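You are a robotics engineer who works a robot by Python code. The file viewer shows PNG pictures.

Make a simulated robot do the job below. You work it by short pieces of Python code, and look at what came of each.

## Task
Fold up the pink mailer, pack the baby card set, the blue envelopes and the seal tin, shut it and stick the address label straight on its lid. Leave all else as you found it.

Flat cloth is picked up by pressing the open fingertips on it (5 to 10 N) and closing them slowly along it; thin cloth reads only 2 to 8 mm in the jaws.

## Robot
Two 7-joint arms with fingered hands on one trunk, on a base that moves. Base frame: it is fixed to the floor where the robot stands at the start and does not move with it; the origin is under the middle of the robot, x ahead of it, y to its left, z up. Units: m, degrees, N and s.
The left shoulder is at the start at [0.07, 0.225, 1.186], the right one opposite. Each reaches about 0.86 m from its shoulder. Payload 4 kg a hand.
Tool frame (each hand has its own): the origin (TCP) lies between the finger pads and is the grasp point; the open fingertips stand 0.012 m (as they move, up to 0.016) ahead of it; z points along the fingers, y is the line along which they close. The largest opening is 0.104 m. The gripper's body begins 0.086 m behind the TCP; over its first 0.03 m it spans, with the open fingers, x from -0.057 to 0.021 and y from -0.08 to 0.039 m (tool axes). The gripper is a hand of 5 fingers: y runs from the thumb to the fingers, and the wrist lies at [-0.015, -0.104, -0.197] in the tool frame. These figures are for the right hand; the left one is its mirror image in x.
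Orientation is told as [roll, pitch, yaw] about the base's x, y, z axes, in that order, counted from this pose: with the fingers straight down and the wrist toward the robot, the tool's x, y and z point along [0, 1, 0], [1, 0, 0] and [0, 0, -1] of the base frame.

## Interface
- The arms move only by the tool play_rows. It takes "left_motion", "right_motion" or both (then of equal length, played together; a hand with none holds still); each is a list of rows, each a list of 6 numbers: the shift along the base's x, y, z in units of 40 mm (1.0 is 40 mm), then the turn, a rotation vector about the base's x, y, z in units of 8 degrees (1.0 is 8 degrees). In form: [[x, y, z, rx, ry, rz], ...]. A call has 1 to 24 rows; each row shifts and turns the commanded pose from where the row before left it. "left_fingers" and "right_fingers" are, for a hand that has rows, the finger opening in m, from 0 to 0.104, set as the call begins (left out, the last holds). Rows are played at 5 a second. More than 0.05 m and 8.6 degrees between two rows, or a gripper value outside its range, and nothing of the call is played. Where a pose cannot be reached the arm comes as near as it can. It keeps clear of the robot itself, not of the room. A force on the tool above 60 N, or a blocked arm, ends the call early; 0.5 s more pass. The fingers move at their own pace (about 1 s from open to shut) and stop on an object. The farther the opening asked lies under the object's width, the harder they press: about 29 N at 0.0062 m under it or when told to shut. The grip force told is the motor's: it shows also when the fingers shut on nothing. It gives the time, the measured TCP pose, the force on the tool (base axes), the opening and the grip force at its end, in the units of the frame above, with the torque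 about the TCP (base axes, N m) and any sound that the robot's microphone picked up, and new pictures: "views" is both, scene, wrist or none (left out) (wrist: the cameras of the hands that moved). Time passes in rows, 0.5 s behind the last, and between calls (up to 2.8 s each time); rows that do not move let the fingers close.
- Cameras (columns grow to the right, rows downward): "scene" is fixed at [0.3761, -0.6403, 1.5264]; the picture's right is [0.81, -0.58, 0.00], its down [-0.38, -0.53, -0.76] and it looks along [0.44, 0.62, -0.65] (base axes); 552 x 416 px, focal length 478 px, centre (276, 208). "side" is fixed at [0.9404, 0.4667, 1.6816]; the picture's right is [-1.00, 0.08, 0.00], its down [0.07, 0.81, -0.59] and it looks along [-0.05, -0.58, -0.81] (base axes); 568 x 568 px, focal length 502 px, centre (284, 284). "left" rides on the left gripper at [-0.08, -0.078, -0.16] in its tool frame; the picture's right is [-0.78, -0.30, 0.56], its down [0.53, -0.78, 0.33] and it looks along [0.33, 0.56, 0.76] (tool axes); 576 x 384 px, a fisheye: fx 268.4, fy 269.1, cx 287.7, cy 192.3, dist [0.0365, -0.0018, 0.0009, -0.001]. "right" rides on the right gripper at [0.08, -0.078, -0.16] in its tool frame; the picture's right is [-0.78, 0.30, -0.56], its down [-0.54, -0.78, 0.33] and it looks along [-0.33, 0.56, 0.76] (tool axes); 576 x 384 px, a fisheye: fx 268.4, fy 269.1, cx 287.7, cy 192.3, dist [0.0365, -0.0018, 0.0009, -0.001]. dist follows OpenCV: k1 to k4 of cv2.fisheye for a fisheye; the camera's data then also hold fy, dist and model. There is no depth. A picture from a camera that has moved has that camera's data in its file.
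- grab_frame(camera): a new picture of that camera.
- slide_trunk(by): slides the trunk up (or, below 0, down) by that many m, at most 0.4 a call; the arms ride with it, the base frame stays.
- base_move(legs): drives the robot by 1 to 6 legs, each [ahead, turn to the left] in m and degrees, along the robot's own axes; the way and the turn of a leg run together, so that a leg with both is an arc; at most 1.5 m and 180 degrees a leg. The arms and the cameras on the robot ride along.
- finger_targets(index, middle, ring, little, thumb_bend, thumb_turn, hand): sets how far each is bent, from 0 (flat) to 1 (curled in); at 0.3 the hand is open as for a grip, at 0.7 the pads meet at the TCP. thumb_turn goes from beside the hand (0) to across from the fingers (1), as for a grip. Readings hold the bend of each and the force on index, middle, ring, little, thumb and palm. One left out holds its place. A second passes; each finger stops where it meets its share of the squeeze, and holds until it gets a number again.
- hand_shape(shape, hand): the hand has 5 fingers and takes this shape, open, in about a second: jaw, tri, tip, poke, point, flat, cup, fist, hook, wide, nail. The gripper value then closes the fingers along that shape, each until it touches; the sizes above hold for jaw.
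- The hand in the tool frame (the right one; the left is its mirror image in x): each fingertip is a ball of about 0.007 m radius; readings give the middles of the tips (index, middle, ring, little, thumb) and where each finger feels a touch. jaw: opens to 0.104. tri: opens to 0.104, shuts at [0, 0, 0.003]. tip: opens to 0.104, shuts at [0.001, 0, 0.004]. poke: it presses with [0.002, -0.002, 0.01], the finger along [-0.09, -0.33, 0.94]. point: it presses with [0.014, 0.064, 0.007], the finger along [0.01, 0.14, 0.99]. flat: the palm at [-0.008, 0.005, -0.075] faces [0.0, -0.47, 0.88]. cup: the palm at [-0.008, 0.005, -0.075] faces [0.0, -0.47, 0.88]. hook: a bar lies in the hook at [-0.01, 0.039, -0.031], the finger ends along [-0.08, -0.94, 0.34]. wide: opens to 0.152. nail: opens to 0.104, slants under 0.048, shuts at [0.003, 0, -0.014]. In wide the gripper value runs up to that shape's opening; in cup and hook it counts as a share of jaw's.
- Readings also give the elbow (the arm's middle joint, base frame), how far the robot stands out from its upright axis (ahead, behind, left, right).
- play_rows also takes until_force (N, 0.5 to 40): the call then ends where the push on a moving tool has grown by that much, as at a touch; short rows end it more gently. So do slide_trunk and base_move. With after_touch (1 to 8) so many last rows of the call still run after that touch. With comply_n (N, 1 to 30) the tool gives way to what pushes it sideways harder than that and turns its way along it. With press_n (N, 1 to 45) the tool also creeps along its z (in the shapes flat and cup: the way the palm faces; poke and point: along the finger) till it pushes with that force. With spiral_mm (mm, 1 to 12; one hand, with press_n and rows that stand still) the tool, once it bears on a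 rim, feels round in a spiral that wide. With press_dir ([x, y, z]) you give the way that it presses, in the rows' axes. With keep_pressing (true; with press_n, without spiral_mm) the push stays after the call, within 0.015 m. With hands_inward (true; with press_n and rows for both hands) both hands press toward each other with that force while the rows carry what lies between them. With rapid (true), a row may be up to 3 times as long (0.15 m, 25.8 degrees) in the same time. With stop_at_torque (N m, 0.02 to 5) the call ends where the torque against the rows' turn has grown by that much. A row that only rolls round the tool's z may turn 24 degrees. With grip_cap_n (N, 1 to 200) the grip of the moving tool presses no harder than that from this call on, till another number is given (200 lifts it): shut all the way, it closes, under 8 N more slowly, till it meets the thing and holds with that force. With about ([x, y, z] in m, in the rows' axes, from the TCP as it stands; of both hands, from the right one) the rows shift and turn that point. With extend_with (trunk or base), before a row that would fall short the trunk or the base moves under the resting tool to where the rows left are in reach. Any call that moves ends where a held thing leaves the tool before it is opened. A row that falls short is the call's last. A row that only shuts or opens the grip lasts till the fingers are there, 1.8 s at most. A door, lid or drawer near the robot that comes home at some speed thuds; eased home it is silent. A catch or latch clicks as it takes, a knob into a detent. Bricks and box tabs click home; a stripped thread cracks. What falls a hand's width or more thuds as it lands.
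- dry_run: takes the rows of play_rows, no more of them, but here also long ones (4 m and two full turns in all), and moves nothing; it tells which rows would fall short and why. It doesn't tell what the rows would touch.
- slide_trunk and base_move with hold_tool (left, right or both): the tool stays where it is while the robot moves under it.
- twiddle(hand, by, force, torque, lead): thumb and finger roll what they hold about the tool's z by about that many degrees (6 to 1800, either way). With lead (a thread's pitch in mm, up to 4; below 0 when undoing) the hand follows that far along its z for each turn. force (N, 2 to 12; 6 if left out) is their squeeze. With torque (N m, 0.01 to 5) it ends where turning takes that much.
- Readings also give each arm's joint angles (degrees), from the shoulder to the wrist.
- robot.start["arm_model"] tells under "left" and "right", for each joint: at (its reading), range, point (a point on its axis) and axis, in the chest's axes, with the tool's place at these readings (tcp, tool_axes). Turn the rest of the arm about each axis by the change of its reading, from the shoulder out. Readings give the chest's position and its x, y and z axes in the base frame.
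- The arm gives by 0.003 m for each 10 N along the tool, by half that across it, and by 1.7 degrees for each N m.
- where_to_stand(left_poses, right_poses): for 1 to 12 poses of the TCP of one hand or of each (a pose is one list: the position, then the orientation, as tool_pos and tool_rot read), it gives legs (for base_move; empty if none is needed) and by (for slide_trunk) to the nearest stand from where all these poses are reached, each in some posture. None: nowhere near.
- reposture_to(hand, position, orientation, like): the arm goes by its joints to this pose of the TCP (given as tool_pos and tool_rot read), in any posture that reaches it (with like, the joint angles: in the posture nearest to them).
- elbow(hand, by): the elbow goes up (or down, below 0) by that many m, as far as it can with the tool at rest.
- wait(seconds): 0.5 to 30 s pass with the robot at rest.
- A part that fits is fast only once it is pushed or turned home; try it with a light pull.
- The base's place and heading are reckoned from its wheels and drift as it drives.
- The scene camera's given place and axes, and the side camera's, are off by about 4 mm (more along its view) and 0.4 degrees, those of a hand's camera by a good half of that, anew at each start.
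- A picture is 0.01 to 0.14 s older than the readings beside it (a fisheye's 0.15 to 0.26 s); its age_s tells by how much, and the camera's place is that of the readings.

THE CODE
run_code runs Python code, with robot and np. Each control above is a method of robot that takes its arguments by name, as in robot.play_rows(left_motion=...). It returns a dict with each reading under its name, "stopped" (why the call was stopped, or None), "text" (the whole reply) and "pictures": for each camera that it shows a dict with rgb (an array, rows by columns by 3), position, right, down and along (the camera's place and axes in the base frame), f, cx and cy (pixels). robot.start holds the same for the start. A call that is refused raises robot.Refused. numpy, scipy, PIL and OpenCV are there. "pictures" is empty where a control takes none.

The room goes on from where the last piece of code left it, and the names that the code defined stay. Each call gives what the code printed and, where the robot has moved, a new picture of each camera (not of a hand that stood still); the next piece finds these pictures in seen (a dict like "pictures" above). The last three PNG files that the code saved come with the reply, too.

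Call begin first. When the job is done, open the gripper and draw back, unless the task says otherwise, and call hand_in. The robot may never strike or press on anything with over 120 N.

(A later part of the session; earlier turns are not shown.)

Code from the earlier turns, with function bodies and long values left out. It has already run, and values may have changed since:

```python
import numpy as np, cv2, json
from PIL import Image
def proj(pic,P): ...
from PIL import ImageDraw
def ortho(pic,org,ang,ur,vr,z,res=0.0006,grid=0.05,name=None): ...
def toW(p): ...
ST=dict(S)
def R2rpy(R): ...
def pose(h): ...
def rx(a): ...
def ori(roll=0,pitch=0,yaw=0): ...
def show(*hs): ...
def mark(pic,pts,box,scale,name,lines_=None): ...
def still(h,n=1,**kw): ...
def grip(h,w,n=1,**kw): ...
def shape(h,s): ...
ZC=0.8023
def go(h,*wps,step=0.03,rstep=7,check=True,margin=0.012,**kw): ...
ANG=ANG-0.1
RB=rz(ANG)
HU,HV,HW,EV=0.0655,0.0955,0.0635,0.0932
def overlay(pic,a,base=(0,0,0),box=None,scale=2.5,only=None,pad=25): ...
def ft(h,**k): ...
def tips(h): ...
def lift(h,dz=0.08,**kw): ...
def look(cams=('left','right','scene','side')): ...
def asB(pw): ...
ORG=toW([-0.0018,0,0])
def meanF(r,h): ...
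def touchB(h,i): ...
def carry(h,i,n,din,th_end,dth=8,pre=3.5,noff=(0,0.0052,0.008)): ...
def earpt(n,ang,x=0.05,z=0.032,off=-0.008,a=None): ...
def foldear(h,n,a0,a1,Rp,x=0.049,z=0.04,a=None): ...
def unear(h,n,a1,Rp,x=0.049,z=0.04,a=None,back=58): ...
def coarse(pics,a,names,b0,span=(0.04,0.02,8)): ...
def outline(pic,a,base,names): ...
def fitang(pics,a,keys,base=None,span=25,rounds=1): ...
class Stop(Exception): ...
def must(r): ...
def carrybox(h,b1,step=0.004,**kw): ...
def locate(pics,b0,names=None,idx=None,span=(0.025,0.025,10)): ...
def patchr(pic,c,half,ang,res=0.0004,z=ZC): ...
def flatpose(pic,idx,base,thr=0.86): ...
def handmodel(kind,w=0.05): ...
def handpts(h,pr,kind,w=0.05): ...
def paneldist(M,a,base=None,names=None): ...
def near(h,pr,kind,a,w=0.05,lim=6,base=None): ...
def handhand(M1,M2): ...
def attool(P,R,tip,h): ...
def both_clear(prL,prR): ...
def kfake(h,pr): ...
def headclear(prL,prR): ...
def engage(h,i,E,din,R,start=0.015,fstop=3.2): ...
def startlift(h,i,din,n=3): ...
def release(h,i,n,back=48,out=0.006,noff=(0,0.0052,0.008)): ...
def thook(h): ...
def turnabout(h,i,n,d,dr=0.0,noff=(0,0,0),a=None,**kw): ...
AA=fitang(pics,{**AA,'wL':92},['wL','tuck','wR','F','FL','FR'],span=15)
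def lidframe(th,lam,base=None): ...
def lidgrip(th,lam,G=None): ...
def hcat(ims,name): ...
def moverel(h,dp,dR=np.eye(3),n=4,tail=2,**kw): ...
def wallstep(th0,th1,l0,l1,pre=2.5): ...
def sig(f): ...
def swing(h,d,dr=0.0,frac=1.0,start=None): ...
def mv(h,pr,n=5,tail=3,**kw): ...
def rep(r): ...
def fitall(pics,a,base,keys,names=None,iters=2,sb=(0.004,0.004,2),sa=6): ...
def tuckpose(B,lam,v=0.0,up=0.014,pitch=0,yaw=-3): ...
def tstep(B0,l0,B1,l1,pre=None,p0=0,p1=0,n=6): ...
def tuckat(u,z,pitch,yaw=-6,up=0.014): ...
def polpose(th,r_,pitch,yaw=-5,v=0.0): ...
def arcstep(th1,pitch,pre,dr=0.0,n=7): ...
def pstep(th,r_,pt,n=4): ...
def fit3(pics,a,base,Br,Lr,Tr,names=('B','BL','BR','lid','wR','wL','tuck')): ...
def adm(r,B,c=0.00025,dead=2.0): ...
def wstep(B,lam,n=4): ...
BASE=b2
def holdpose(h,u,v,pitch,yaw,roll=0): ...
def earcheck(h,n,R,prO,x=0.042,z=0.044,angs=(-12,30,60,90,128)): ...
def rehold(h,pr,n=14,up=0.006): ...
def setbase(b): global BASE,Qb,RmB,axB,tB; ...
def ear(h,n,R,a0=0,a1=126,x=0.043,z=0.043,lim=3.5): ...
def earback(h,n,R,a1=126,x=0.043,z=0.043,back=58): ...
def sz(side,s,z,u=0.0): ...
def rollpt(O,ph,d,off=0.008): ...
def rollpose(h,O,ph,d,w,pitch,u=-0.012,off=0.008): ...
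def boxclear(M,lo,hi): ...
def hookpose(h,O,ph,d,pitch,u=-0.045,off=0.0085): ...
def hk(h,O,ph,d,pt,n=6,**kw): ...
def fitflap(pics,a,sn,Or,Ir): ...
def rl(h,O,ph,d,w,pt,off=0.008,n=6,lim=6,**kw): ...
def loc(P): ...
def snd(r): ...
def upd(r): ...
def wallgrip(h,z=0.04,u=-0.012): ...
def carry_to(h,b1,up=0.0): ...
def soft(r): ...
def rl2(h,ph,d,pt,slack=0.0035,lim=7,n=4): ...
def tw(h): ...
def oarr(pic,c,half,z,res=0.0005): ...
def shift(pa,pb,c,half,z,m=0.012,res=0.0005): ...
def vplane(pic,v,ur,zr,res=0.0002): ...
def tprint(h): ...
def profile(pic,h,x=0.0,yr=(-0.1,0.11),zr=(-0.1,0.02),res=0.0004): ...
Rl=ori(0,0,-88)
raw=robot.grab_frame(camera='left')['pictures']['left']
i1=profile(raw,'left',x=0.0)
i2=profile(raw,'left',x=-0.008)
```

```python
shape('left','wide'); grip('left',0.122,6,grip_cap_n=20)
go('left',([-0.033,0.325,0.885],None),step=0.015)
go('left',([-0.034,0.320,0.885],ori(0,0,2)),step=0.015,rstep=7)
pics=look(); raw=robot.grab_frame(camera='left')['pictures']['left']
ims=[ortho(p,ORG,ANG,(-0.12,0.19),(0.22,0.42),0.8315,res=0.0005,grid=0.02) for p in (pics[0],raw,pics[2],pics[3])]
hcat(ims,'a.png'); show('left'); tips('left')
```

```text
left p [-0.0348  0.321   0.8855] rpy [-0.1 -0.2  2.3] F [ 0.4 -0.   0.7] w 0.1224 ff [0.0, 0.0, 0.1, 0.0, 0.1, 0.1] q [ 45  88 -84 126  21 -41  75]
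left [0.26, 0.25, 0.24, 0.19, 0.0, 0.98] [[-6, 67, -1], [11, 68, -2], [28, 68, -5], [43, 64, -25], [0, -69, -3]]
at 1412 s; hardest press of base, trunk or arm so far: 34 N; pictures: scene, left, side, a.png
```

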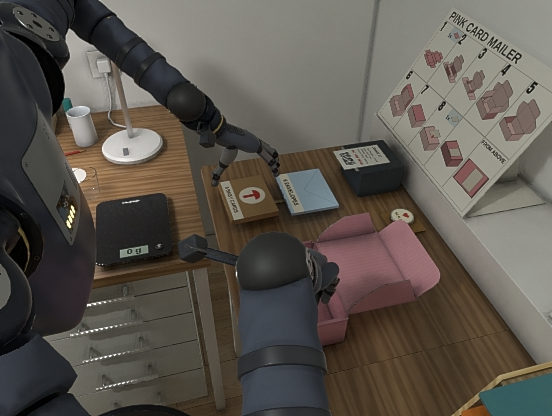

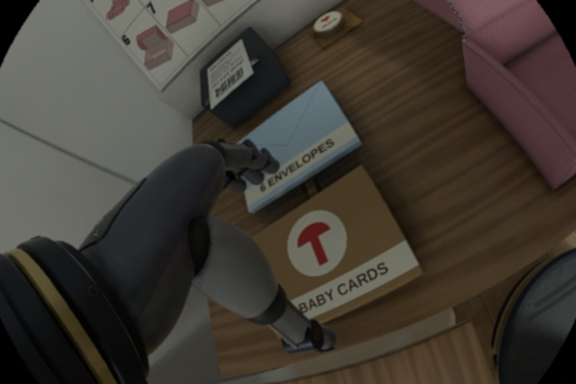

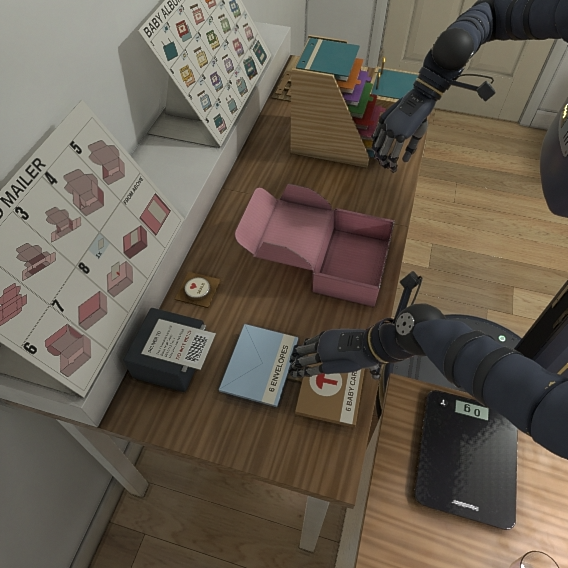

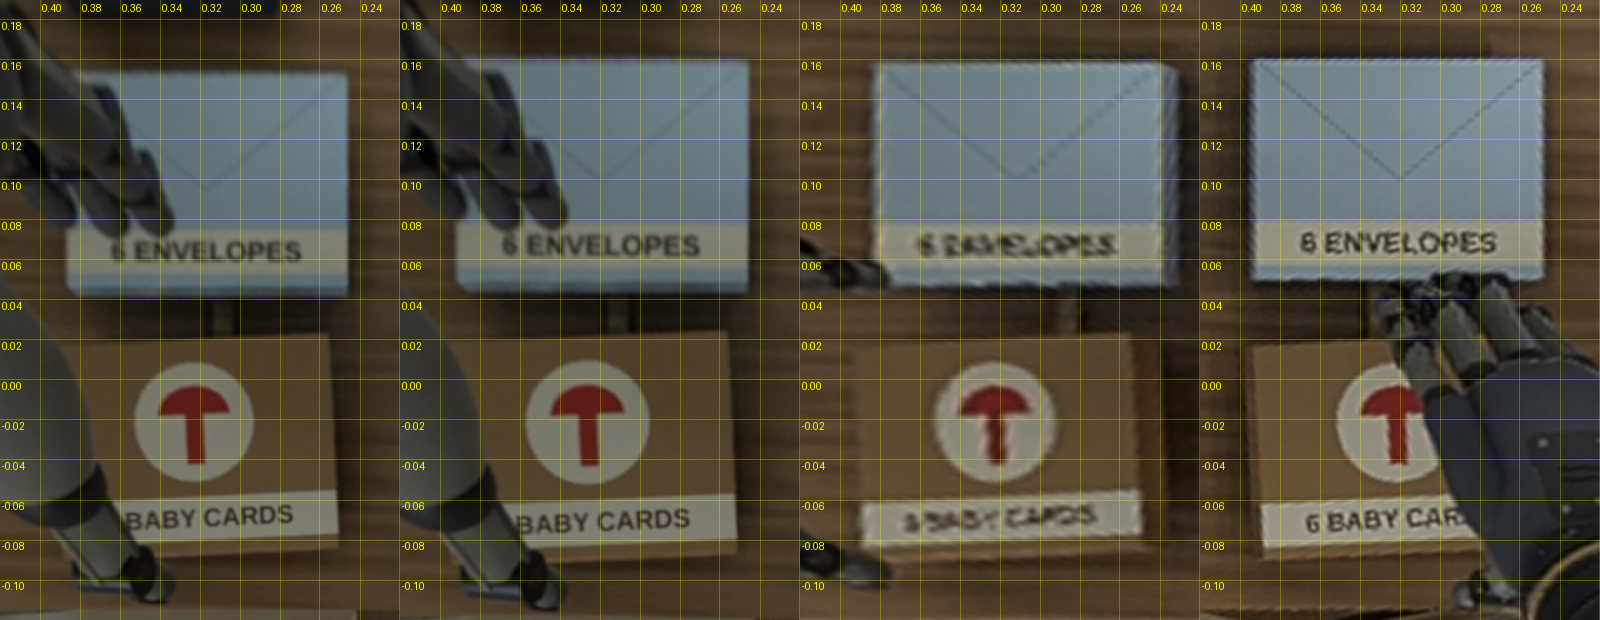

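```python
def uplane(pic,u,vr,zr,res=0.0003,tilt=0):
    vv,zz=np.meshgrid(np.arange(vr[1],vr[0],-res),np.arange(zr[1],zr[0],-res)); P=toW(np.stack([vv*0+u+(zz-ZC)*np.tan(np.radians(tilt)),vv,zz],-1)); uv=proj(pic,P).astype(np.float32)
    im=Image.fromarray(cv2.remap(pic['rgb'],uv[...,0],uv[...,1],cv2.INTER_CUBIC)); d=ImageDraw.Draw(im,'RGBA')
    for z in np.arange(np.ceil(zr[0]/0.01)*0.01,zr[1],0.01): y=(zr[1]-z)/res; d.line([(0,y),(im.width,y)],fill=(255,255,0,70)); d.text((2,y),'%.2f'%z,fill=(255,255,0,255))
    for v in np.arange(np.ceil(vr[0]/0.02)*0.02,vr[1],0.02): x=(vr[1]-v)/res; d.line([(x,0),(x,im.height)],fill=(255,255,0,70)); d.text((x+2,2),'%.2f'%v,fill=(255,255,0,255))
    return im
print(HU,HV,HW,EV)
hcat([uplane(pics[1],-0.015-HU,(-0.09,0.13),(0.79,0.89)),uplane(pics[3],-0.015-HU,(-0.09,0.13),(0.79,0.89))],'a.png')
Image.fromarray(pics[1]['rgb']).resize((1152,768),Image.LANCZOS).save('b.png')
```

```text
0.0655 0.0955 0.0635 0.0932
at 1412 s; hardest press of base, trunk or arm so far: 34 N; pictures: a.png, b.png
```

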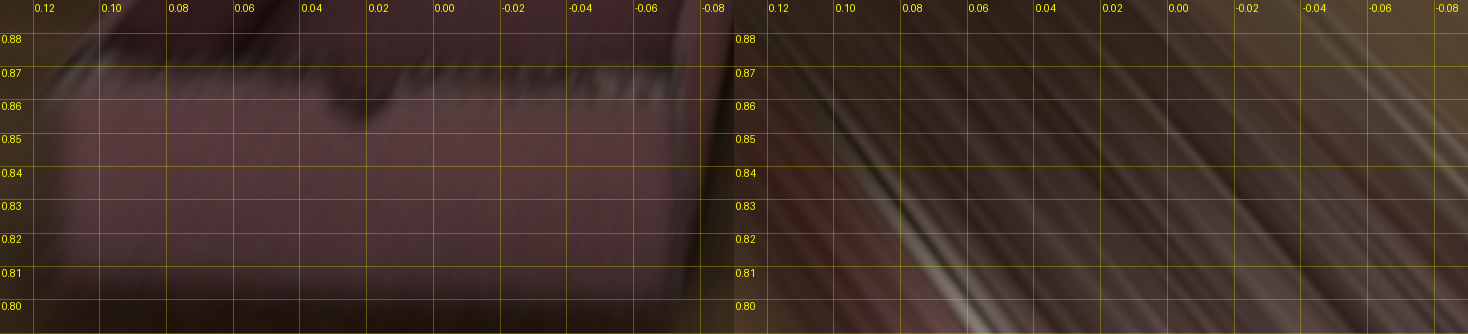

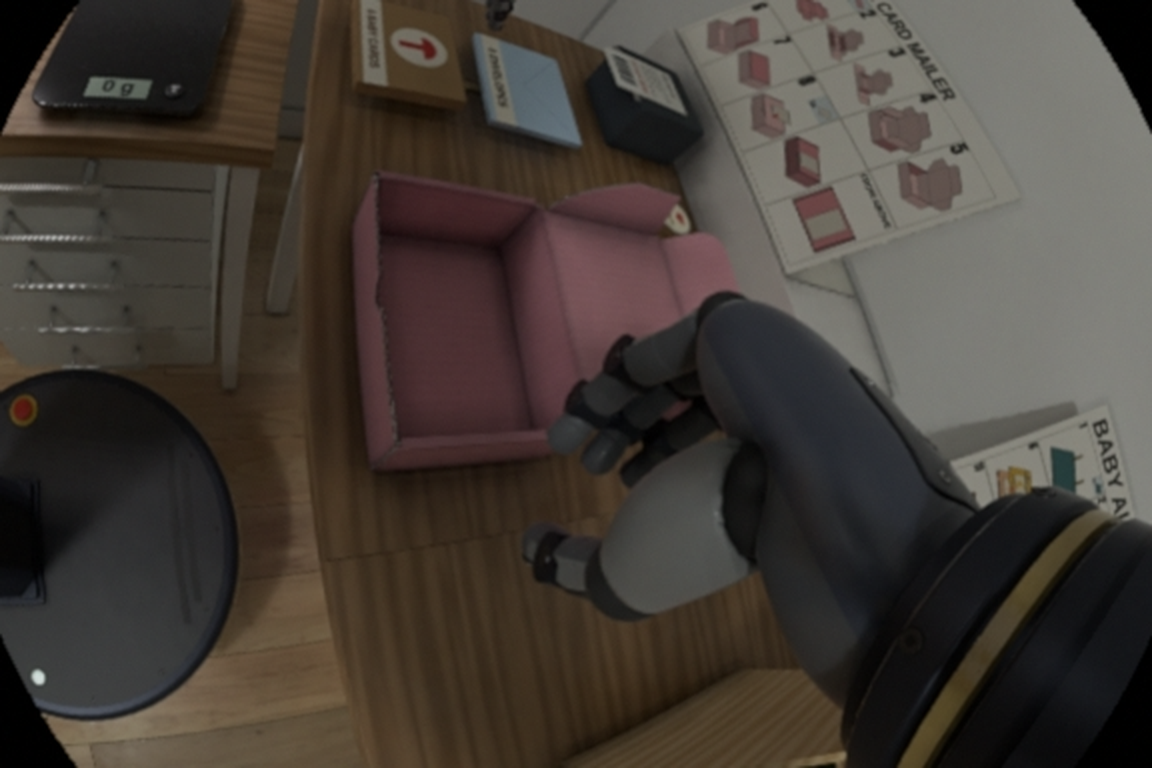

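```python
Rl=ori(0,0,2.8)
go('left',([-0.0315,0.292,0.86],Rl),step=0.012)
r=go('left',([-0.0315,0.292,0.8255],Rl),step=0.005,until_force=2); still('left',3); show('left'); tprint('left')
if not r['stopped']:
    grip('left',0.09,8,grip_cap_n=22); show('left'); tprint('left'); tips('left'); print(ST['left_grip_force'])
    moverel('left',[0,0,0.008],n=3,tail=4); show('left'); tprint('left'); print(ST['left_grip_force'],ST['left_moment'])
```

```text
left p [-0.0327  0.2908  0.8252] rpy [-0.   0.2  2.8] F [-1.  -0.3 -0.3] w 0.1224 ff [0.0, 0.0, 0.1, 0.0, 0.0, 0.0] q [ 49  78 -96 121  10 -44  86]
ff [0.0, 0.0, 0.1, 0.0, 0.0, 0.0] w 0.1224 tips [[0.0345, 0.2876, 0.8264], [0.0348, 0.3049, 0.8272], [0.0344, 0.3222, 0.8302], [-0.1014, 0.2875, 0.8287]]
touch [[0.0406, 0.2873, 0.8395], [0.0386, 0.3052, 0.8325], [0.0377, 0.322, 0.8406], [-0.1005, 0.2887, 0.8408]]
left p [-0.031   0.2924  0.8272] rpy [ 0.  -0.1  2.4] F [1.8 1.2 5.8] w 0.1039 ff [14.5, 7.1, 3.1, 0.0, 24.4, 0.1] q [ 49  79 -96 121  10 -44  86]
ff [14.5, 7.1, 3.1, 0.0, 24.4, 0.1] w 0.1039 tips [[0.0273, 0.2888, 0.8243], [0.0253, 0.3056, 0.8238], [0.0257, 0.3228, 0.8269], [-0.0927, 0.2894, 0.8268]]
touch [[0.021, 0.2886, 0.8328], [0.0206, 0.3052, 0.8235], [0.0209, 0.3221, 0.827], [-0.0867, 0.2891, 0.831]]
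left [0.32, 0.32, 0.31, 0.4, 0.3, 0.97] [[-6, 58, 3], [11, 57, 4], [28, 58, 0], [43, 50, -17], [0, -62, 0]]
22.5
left p [-0.0334  0.2909  0.8333] rpy [-0.1 -0.2  2.2] F [ 0.8 -0.1 -0.4] w 0.104 ff [14.4, 7.3, 3.2, 0.1, 23.6, 0.1] q [ 50  80 -95 122  10 -44  85]
ff [14.4, 7.3, 3.2, 0.1, 23.6, 0.1] w 0.104 tips [[0.0249, 0.2871, 0.8305], [0.0229, 0.3039, 0.83], [0.0233, 0.3211, 0.8331], [-0.0951, 0.2881, 0.8328]]
touch [[0.0184, 0.2871, 0.8399], [0.0185, 0.3041, 0.8292], [0.0189, 0.3211, 0.8335], [-0.0883, 0.2882, 0.8365]]
22.0 [-0.03, 0.01, -0.01]
at 1420 s; hardest press of base, trunk or arm so far: 34 N; pictures: scene, left, side
```

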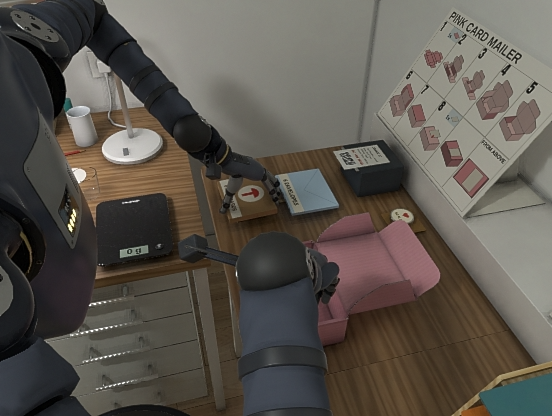

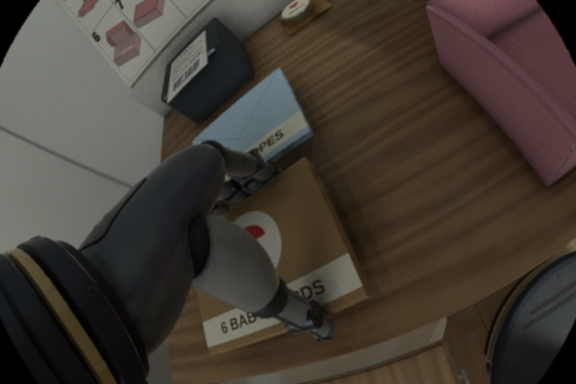

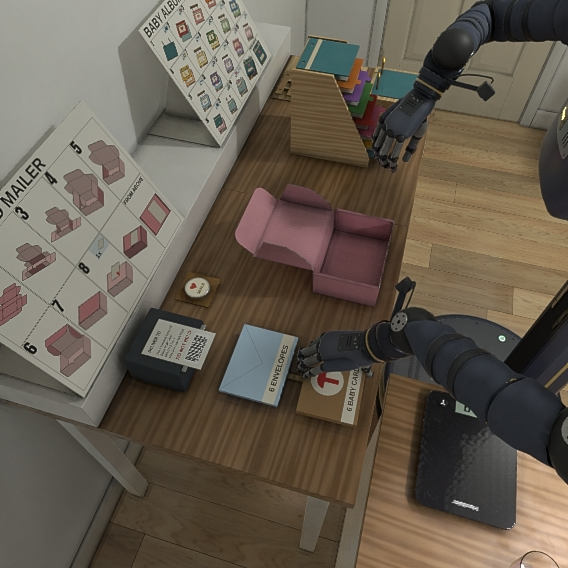

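```python
r=moverel('left',[0,0,0.025],n=5,tail=4); show('left'); tprint('left')
def boxlines(c,R,d):
    C=[c+R@(np.array([sx,sy,sz])*np.array(d)/2) for sx in(-1,1) for sy in(-1,1) for sz in(-1,1)]
    return [(C[i],C[j]) for i in range(8) for j in range(i+1,8) if bin(i^j).count('1')==1]
def held(h,ct,d):
    p,R=pose(h); return boxlines(p+R@np.array(ct),R,d)
def around(pic,ls,pad=20):
    uv=proj(pic,toW(np.array([x for l in ls for x in l]))); H,W=pic['rgb'].shape[:2]
    return (int(max(0,uv[:,0].min()-pad)),int(max(0,uv[:,1].min()-pad)),int(min(W,uv[:,0].max()+pad)),int(min(H,uv[:,1].max()+pad)))
def viewlines(pics,ls,name,H=500,pad=20):
    ims=[]
    for p in pics:
        b=around(p,ls,pad)
        if b[2]-b[0]<10 or b[3]-b[1]<10: continue
        ims.append(mark(p,[],b,H/max(b[3]-b[1],b[2]-b[0]),None,ls))
    hcat(ims,name)
CT=[0.0326,-0.001,0.0027]; DC=(0.1395,0.107,0.014)
pics=look(); viewlines(pics,held('left',CT,DC),'a.png')
```

```text
left p [-0.0324  0.2917  0.8575] rpy [-0.1 -0.2  2.2] F [-0.6  0.4 -1.4] w 0.104 ff [14.9, 6.7, 3.7, 0.0, 24.0, 0.0] q [ 52  82 -94 126  15 -45  81]
ff [14.9, 6.7, 3.7, 0.0, 24.0, 0.0] w 0.104 tips [[0.0259, 0.2879, 0.8547], [0.024, 0.3048, 0.8542], [0.0244, 0.3219, 0.8573], [-0.094, 0.2889, 0.857]]
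touch [[0.0194, 0.2871, 0.8635], [0.0209, 0.3051, 0.8533], [0.0198, 0.3215, 0.8565], [-0.0889, 0.2885, 0.8603]]
at 1422 s; hardest press of base, trunk or arm so far: 34 N; pictures: scene, left, side, a.png
```

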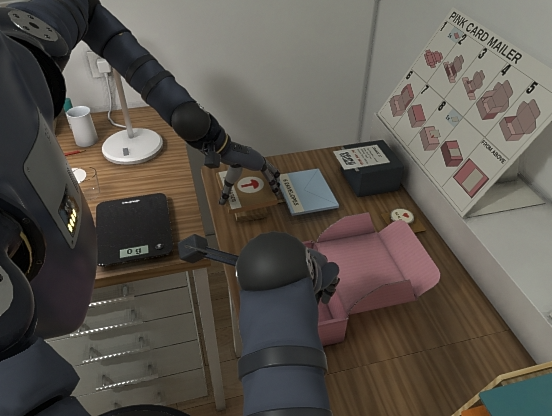

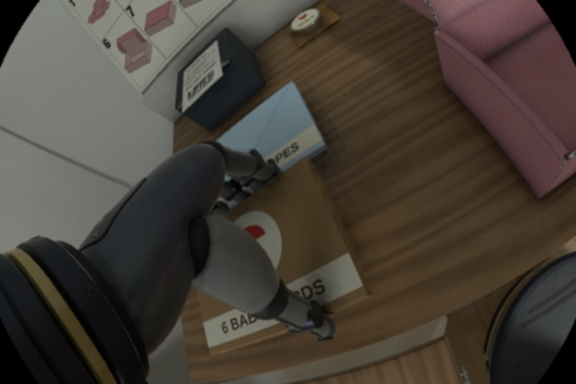

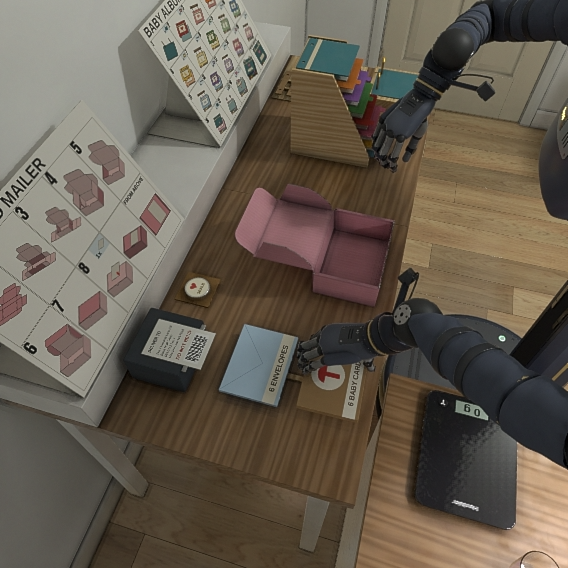

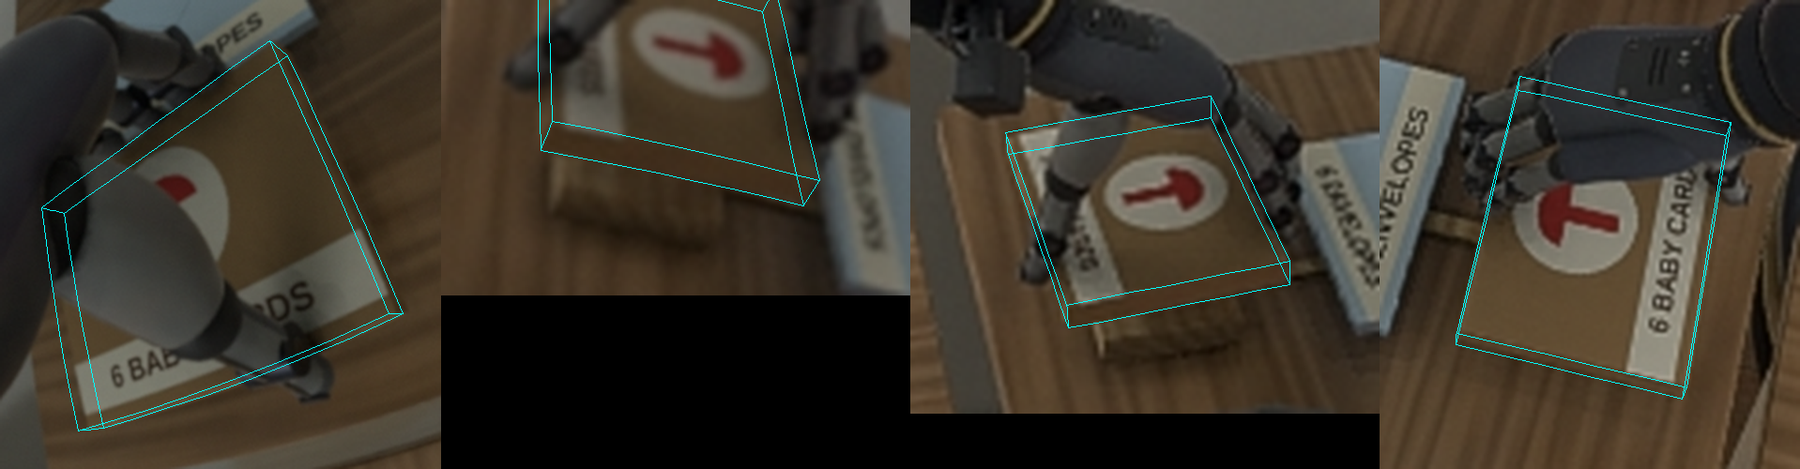

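```python
go('right',([-0.07,-0.20,0.95],ori(0,0,55)),step=0.02)
Rt=rx(-33)@ori(0,0,0)
r=go('left',([-0.032,0.29,0.925],ori(0,0,0)),([-0.03,0.06,0.935],rx(-10)@ori(0,0,0)),([-0.0137,0.0016,0.94],Rt),step=0.015,rstep=4); still('left',3)
show(); tprint('left')
pics=look(); a2,b2=fitall(pics,AA,BASE,['F','B','lid'],names=['base','F','B','lid','OL','OR','wL','wR'],iters=1)
hcat([overlay(p,AA,BASE,scale=2.2,only=['F','B','OL','OR','lid']) for p in pics[:2]],'a.png'); viewlines(pics,held('left',CT,DC),'b.png',pad=40)
```

```text
left p [-0.0141  0.0038  0.9402] rpy [-32.5   0.2   0.2] F [ 0.1 -0.5 -1. ] w 0.104 ff [13.7, 7.3, 3.2, 0.0, 22.7, 0.1] q [ 51  51 -84 132  18 -56 103]
right p [-0.0679 -0.2013  0.9486] rpy [ 0.1  0.1 54.9] F [ 0.6 -0.1  0.1] w 0.026 ff [0.0, 0.0, 0.0, 0.0, 0.1, 0.0] q [ 38  67 -60 137  56 -55  13]
ff [13.7, 7.3, 3.2, 0.0, 22.7, 0.1] w 0.104 tips [[0.0441, -0.0027, 0.9407], [0.0427, 0.0113, 0.9312], [0.0435, 0.0265, 0.9241], [-0.0758, 0.0031, 0.9404]]
touch [[0.038, 0.0012, 0.9491], [0.0397, 0.0106, 0.9308], [0.0394, 0.0269, 0.9245], [-0.0689, 0.0052, 0.9431]]
[-0.0135  0.0199 -0.5   ] {'F': 88.0, 'B': 83.0, 'lid': -82.0}
at 1431 s; hardest press of base, trunk or arm so far: 34 N; pictures: scene, right, left, side, a.png, b.png
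```

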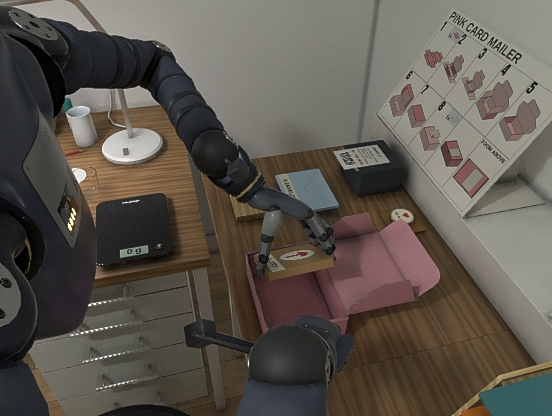

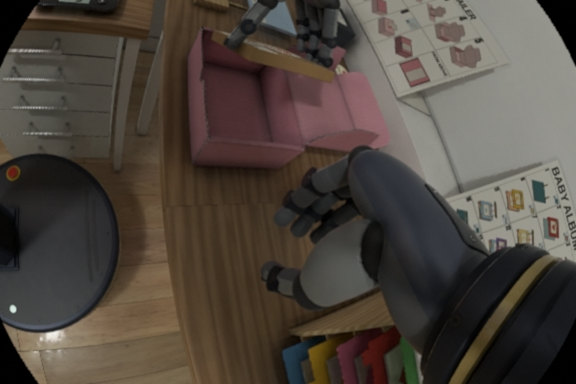

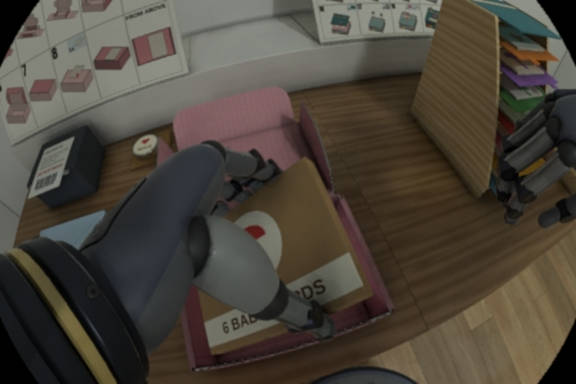

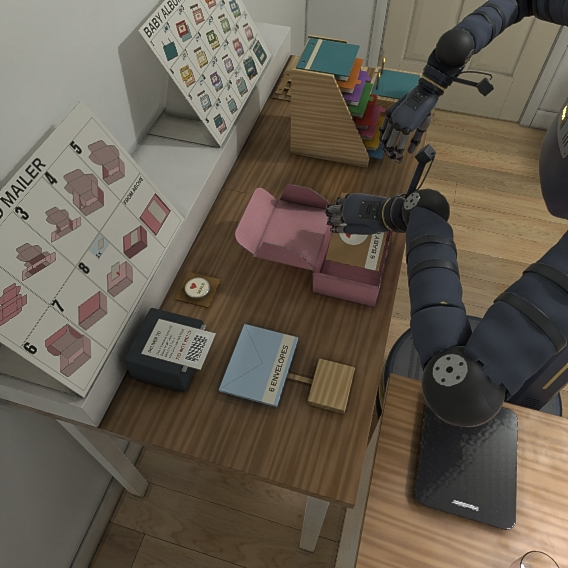

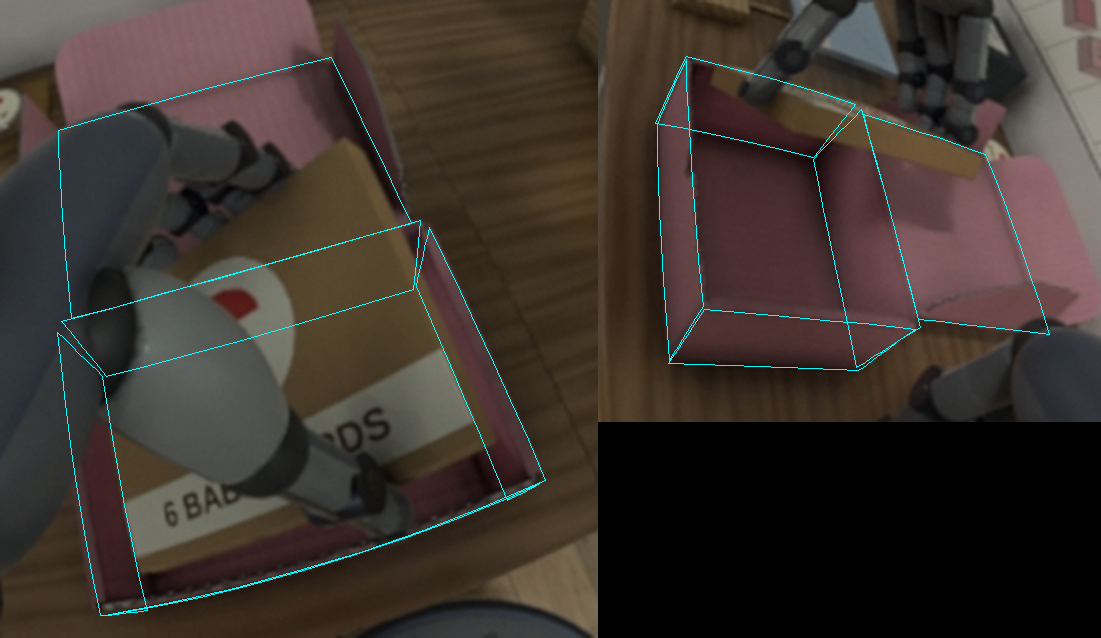

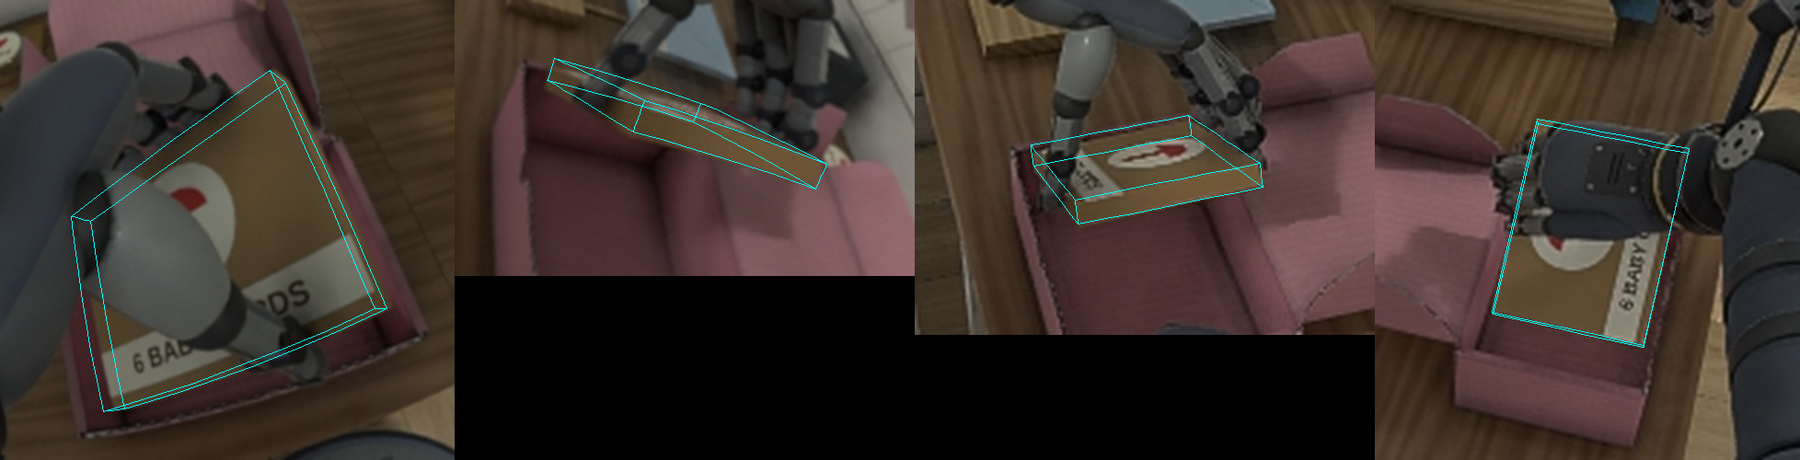

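```python
go('left',([-0.0125,0.0016,0.895],Rt),step=0.01); still('left',2)
r=go('left',([-0.0125,0.0016,0.862],Rt),step=0.003,until_force=2); r=still('left',4); show('left'); print(meanF(r,'left')); tprint('left')
pics=look(); viewlines(pics,held('left',CT,DC),'b.png',pad=40)
```

```text
STOPPED: stopped in row 10 (left hand): the force on the tool changed by as much as was asked; the commanded pose now lies on the row's line, as far along as the tool got
left p [-0.0124  0.0009  0.8712] rpy [-33.3  -0.1   0.2] F [-0.3  0.2 -1. ] w 0.104 ff [13.3, 7.7, 3.1, 0.0, 23.7, 0.0] q [ 43  49 -86 123   7 -48 106]
[-0.44255816  0.35020319 -0.77      ]
ff [13.3, 7.7, 3.1, 0.0, 23.7, 0.0] w 0.104 tips [[0.0458, -0.0056, 0.8721], [0.0444, 0.0083, 0.8624], [0.0453, 0.0234, 0.8551], [-0.0743, 0.0005, 0.8699]]
touch [[0.0397, -0.0019, 0.8793], [0.041, 0.0076, 0.8619], [0.0405, 0.0236, 0.8554], [-0.0684, 0.0023, 0.8736]]
at 1437 s; hardest press of base, trunk or arm so far: 34 N; pictures: scene, left, side, b.png
```

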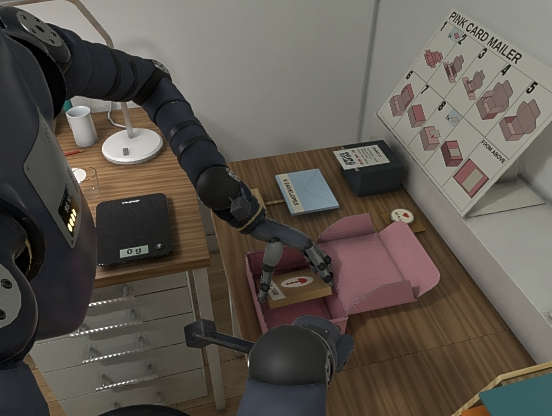

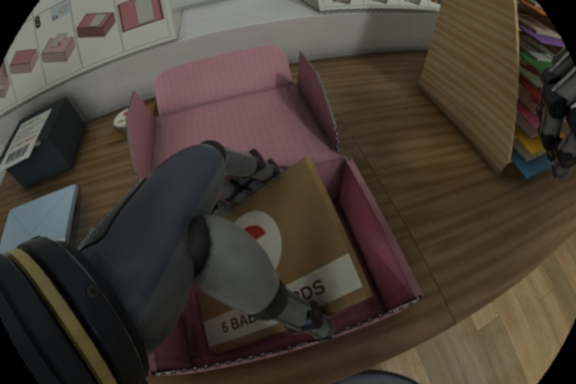

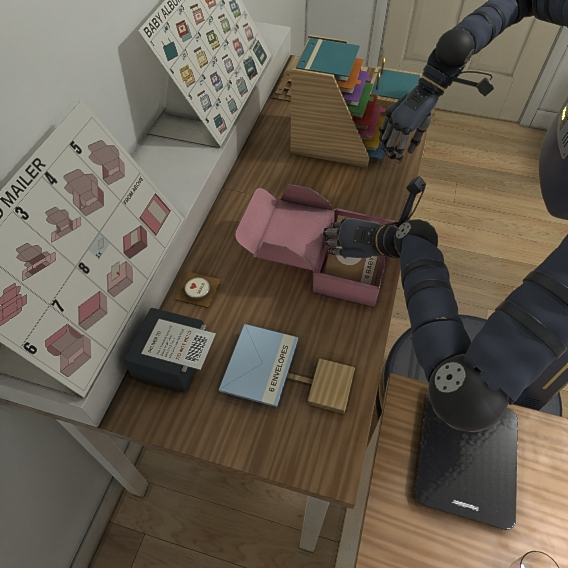

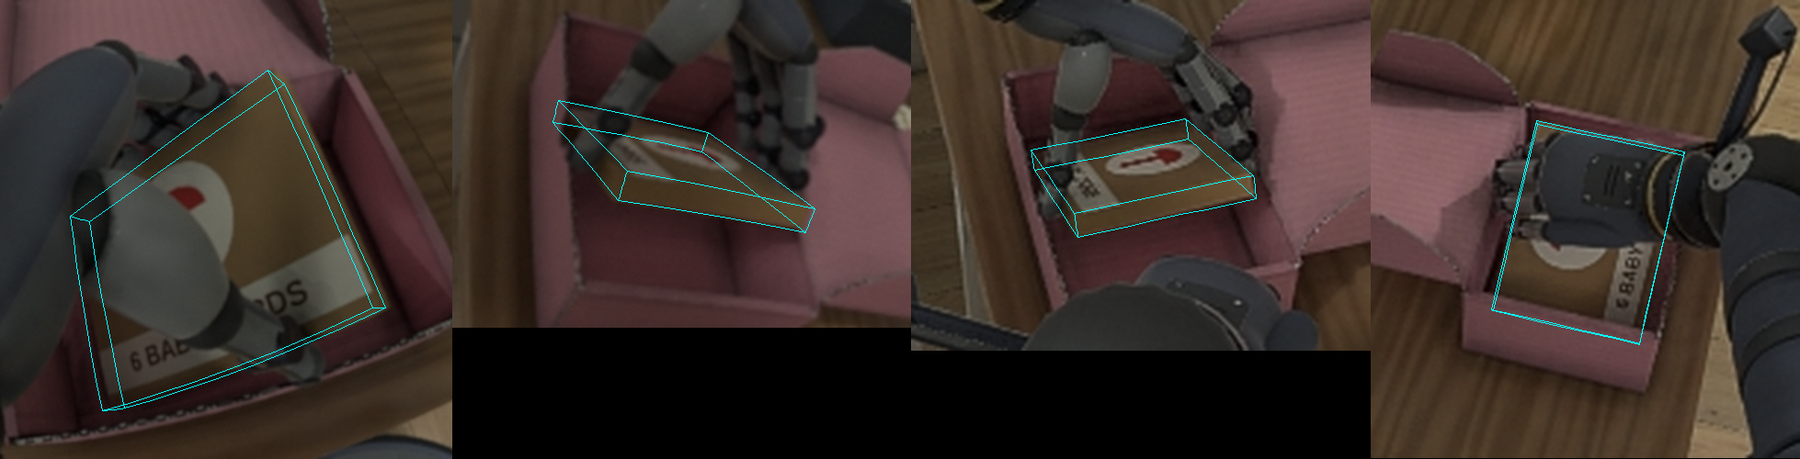

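```python
for k in range(3):
    r=moverel('left',[0,0,-0.002],n=1,tail=4); print(np.round(pose('left')[0],4),np.round(meanF(r,'left'),1),np.round(np.array(ST['left_moment'])@RB,2),ST['left_finger forces'])
    if meanF(r,'left')[2]>2: break
tprint('left')
pics=look(); viewlines(pics,held('left',CT,DC),'b.png',pad=40)
```

```text
[-0.0131  0.0017  0.8709] [0.4 0.3 1.6] [-0.01  0.17 -0.06] [12.5, 7.2, 2.7, 0.1, 25.1, 0.1]
[-0.0126  0.0019  0.869 ] [1.3 1.2 4.7] [-0.01  0.35 -0.08] [12.4, 7.8, 3.0, 0.1, 28.5, 0.0]
ff [12.4, 7.8, 3.0, 0.1, 28.5, 0.0] w 0.1037 tips [[0.0456, -0.0048, 0.8692], [0.0442, 0.0091, 0.8595], [0.0444, 0.0251, 0.8524], [-0.0738, -0.0004, 0.8693]]
touch [[0.0401, -0.001, 0.8762], [0.0406, 0.0092, 0.8598], [0.0391, 0.0251, 0.852], [-0.0707, 0.0019, 0.8708]]
at 1440 s; hardest press of base, trunk or arm so far: 34 N; pictures: scene, side, b.png
```

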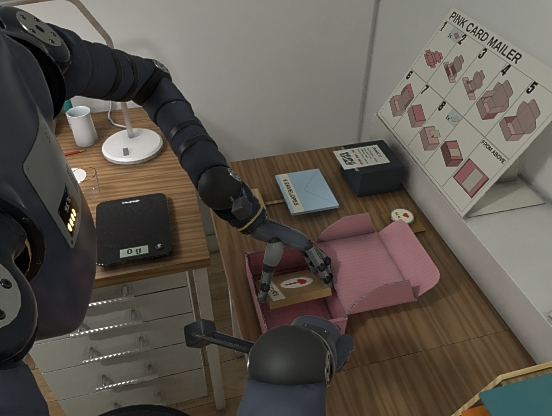

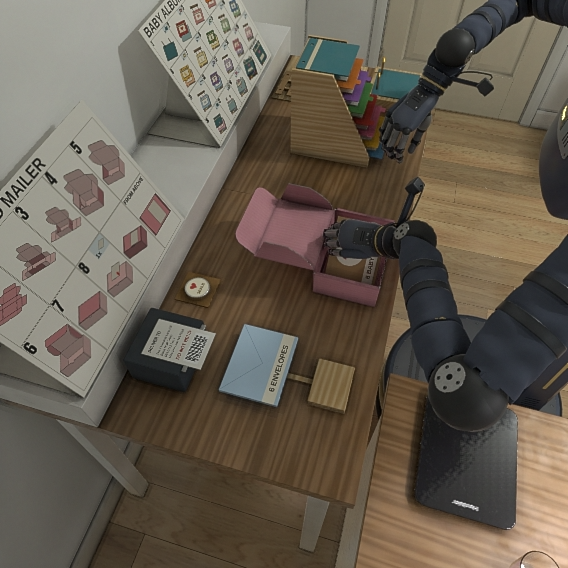

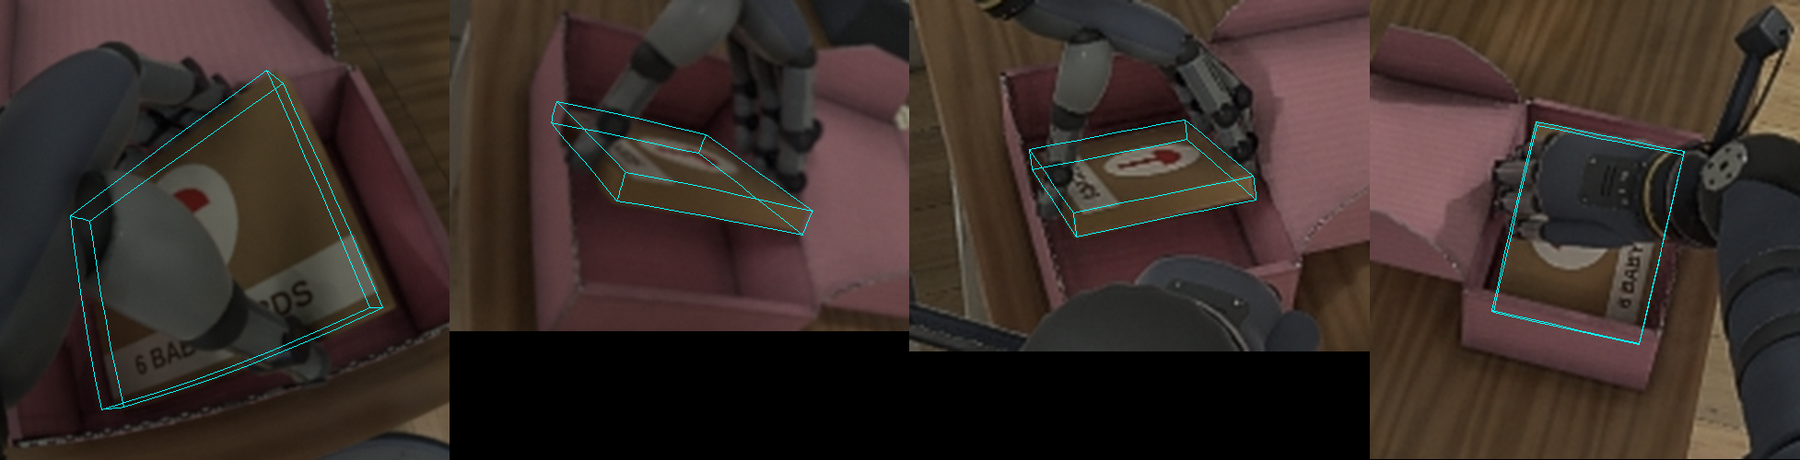

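```python
def rep(h,r): print(np.round(pose(h)[0],4),'F',np.round(meanF(r,h),1),'M',np.round(np.array(ST[h+'_moment'])@RB,2),ST[h+'_finger forces'])
r=moverel('left',[0.003,0,0.002],n=1,tail=4); rep('left',r)
for k in range(5):
    r=moverel('left',[0,0,-0.002],n=1,tail=4); rep('left',r)
    if meanF(r,'left')[2]>1.0: break
tprint('left')
```

```text
[-0.0095  0.0003  0.8701] F [-1.  -0.4  1.3] M [-0.03  0.15  0.05] [11.9, 6.9, 3.0, 0.0, 25.7, 0.1]
[-0.0095  0.0004  0.8696] F [-0.1 -0.6  4.4] M [0.   0.37 0.  ] [11.3, 6.9, 3.0, 0.1, 27.6, 0.0]
ff [11.3, 6.9, 3.0, 0.1, 27.6, 0.0] w 0.1031 tips [[0.0483, -0.0057, 0.8693], [0.0462, 0.0075, 0.86], [0.0479, 0.0232, 0.8536], [-0.0736, -0.0003, 0.8704]]
touch [[0.0423, -0.002, 0.8765], [0.042, 0.0074, 0.8594], [0.0427, 0.023, 0.8533], [-0.0695, 0.0021, 0.8705]]
at 1442 s; hardest press of base, trunk or arm so far: 34 N; pictures: scene, side
```

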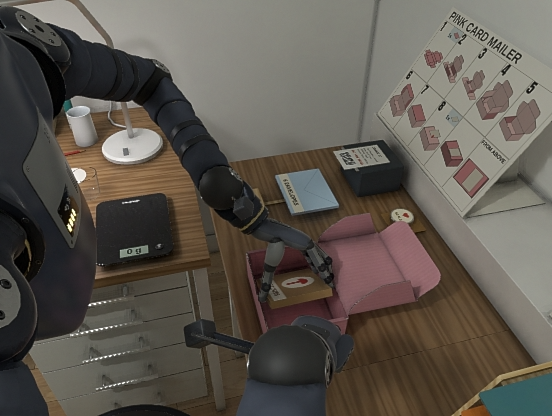

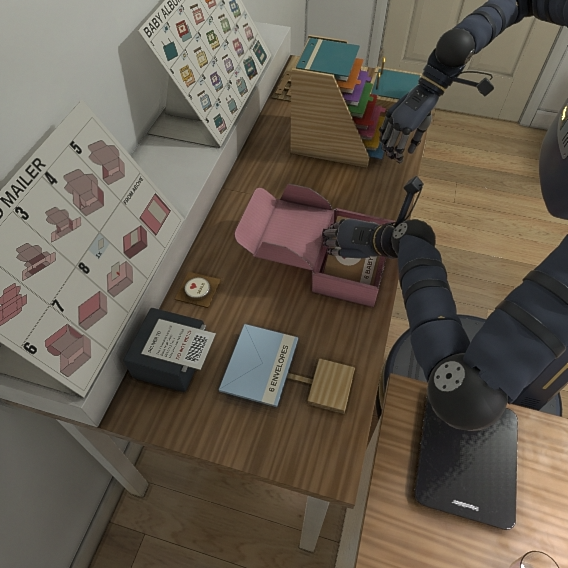

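```python
r=moverel('left',[-0.002,0.001,0.005],n=2,tail=4); rep('left',r)
for k in range(5):
    r=moverel('left',[0,0.001,0],rx(-1.3),n=1,tail=4); rep('left',r); print(np.round(R2rpy(pose('left')[1]),1))
    if (np.array(ST['left_moment'])@RB)[0]>0.02: break
tprint('left')
pics=look(); viewlines(pics,held('left',CT,DC),'b.png',pad=40)
```

```text
[-0.012   0.0016  0.8729] F [ 0.2  0.  -0.4] M [-0.04  0.01 -0.01] [11.5, 7.8, 3.4, 0.0, 21.2, 0.0]
[-0.0117  0.0035  0.8728] F [-0.2 -0.1 -0.5] M [-0.   -0.02 -0.01] [11.2, 7.8, 3.2, 0.0, 21.0, 0.0]
[-34.2   0.5   0.2]
[-0.0129  0.0058  0.8728] F [-0.1 -0.  -0.6] M [-0.01 -0.    0.02] [12.0, 7.7, 3.1, 0.0, 21.4, 0.0]
[-35.5   0.1   0.1]
[-0.0123  0.005   0.8739] F [ 0.1 -0.3 -0.8] M [-0.04  0.02 -0.02] [11.4, 8.1, 3.7, 0.0, 21.3, 0.0]
[-37.1   0.1   0.1]
[-0.0119  0.0061  0.8733] F [ 0.  -0.2  0. ] M [0.01 0.06 0.03] [11.2, 8.1, 3.8, 0.1, 22.0, 0.1]
[-38.5   0.    0. ]
[-0.0105  0.007   0.873 ] F [ 0.1 -0.9  1.2] M [0.07 0.06 0.01] [11.1, 8.1, 3.8, 0.0, 21.8, 0.1]
[-39.6  -0.1  -0.3]
ff [11.1, 8.1, 3.8, 0.0, 21.8, 0.1] w 0.101 tips [[0.0471, 0.0004, 0.8744], [0.0473, 0.0126, 0.8625], [0.0473, 0.027, 0.8556], [-0.0722, 0.0071, 0.8731]]
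touch [[0.0418, 0.0045, 0.8807], [0.0415, 0.012, 0.8629], [0.0411, 0.0287, 0.8556], [-0.0666, 0.0096, 0.8753]]
at 1449 s; hardest press of base, trunk or arm so far: 34 N; pictures: scene, left, side, b.png
```

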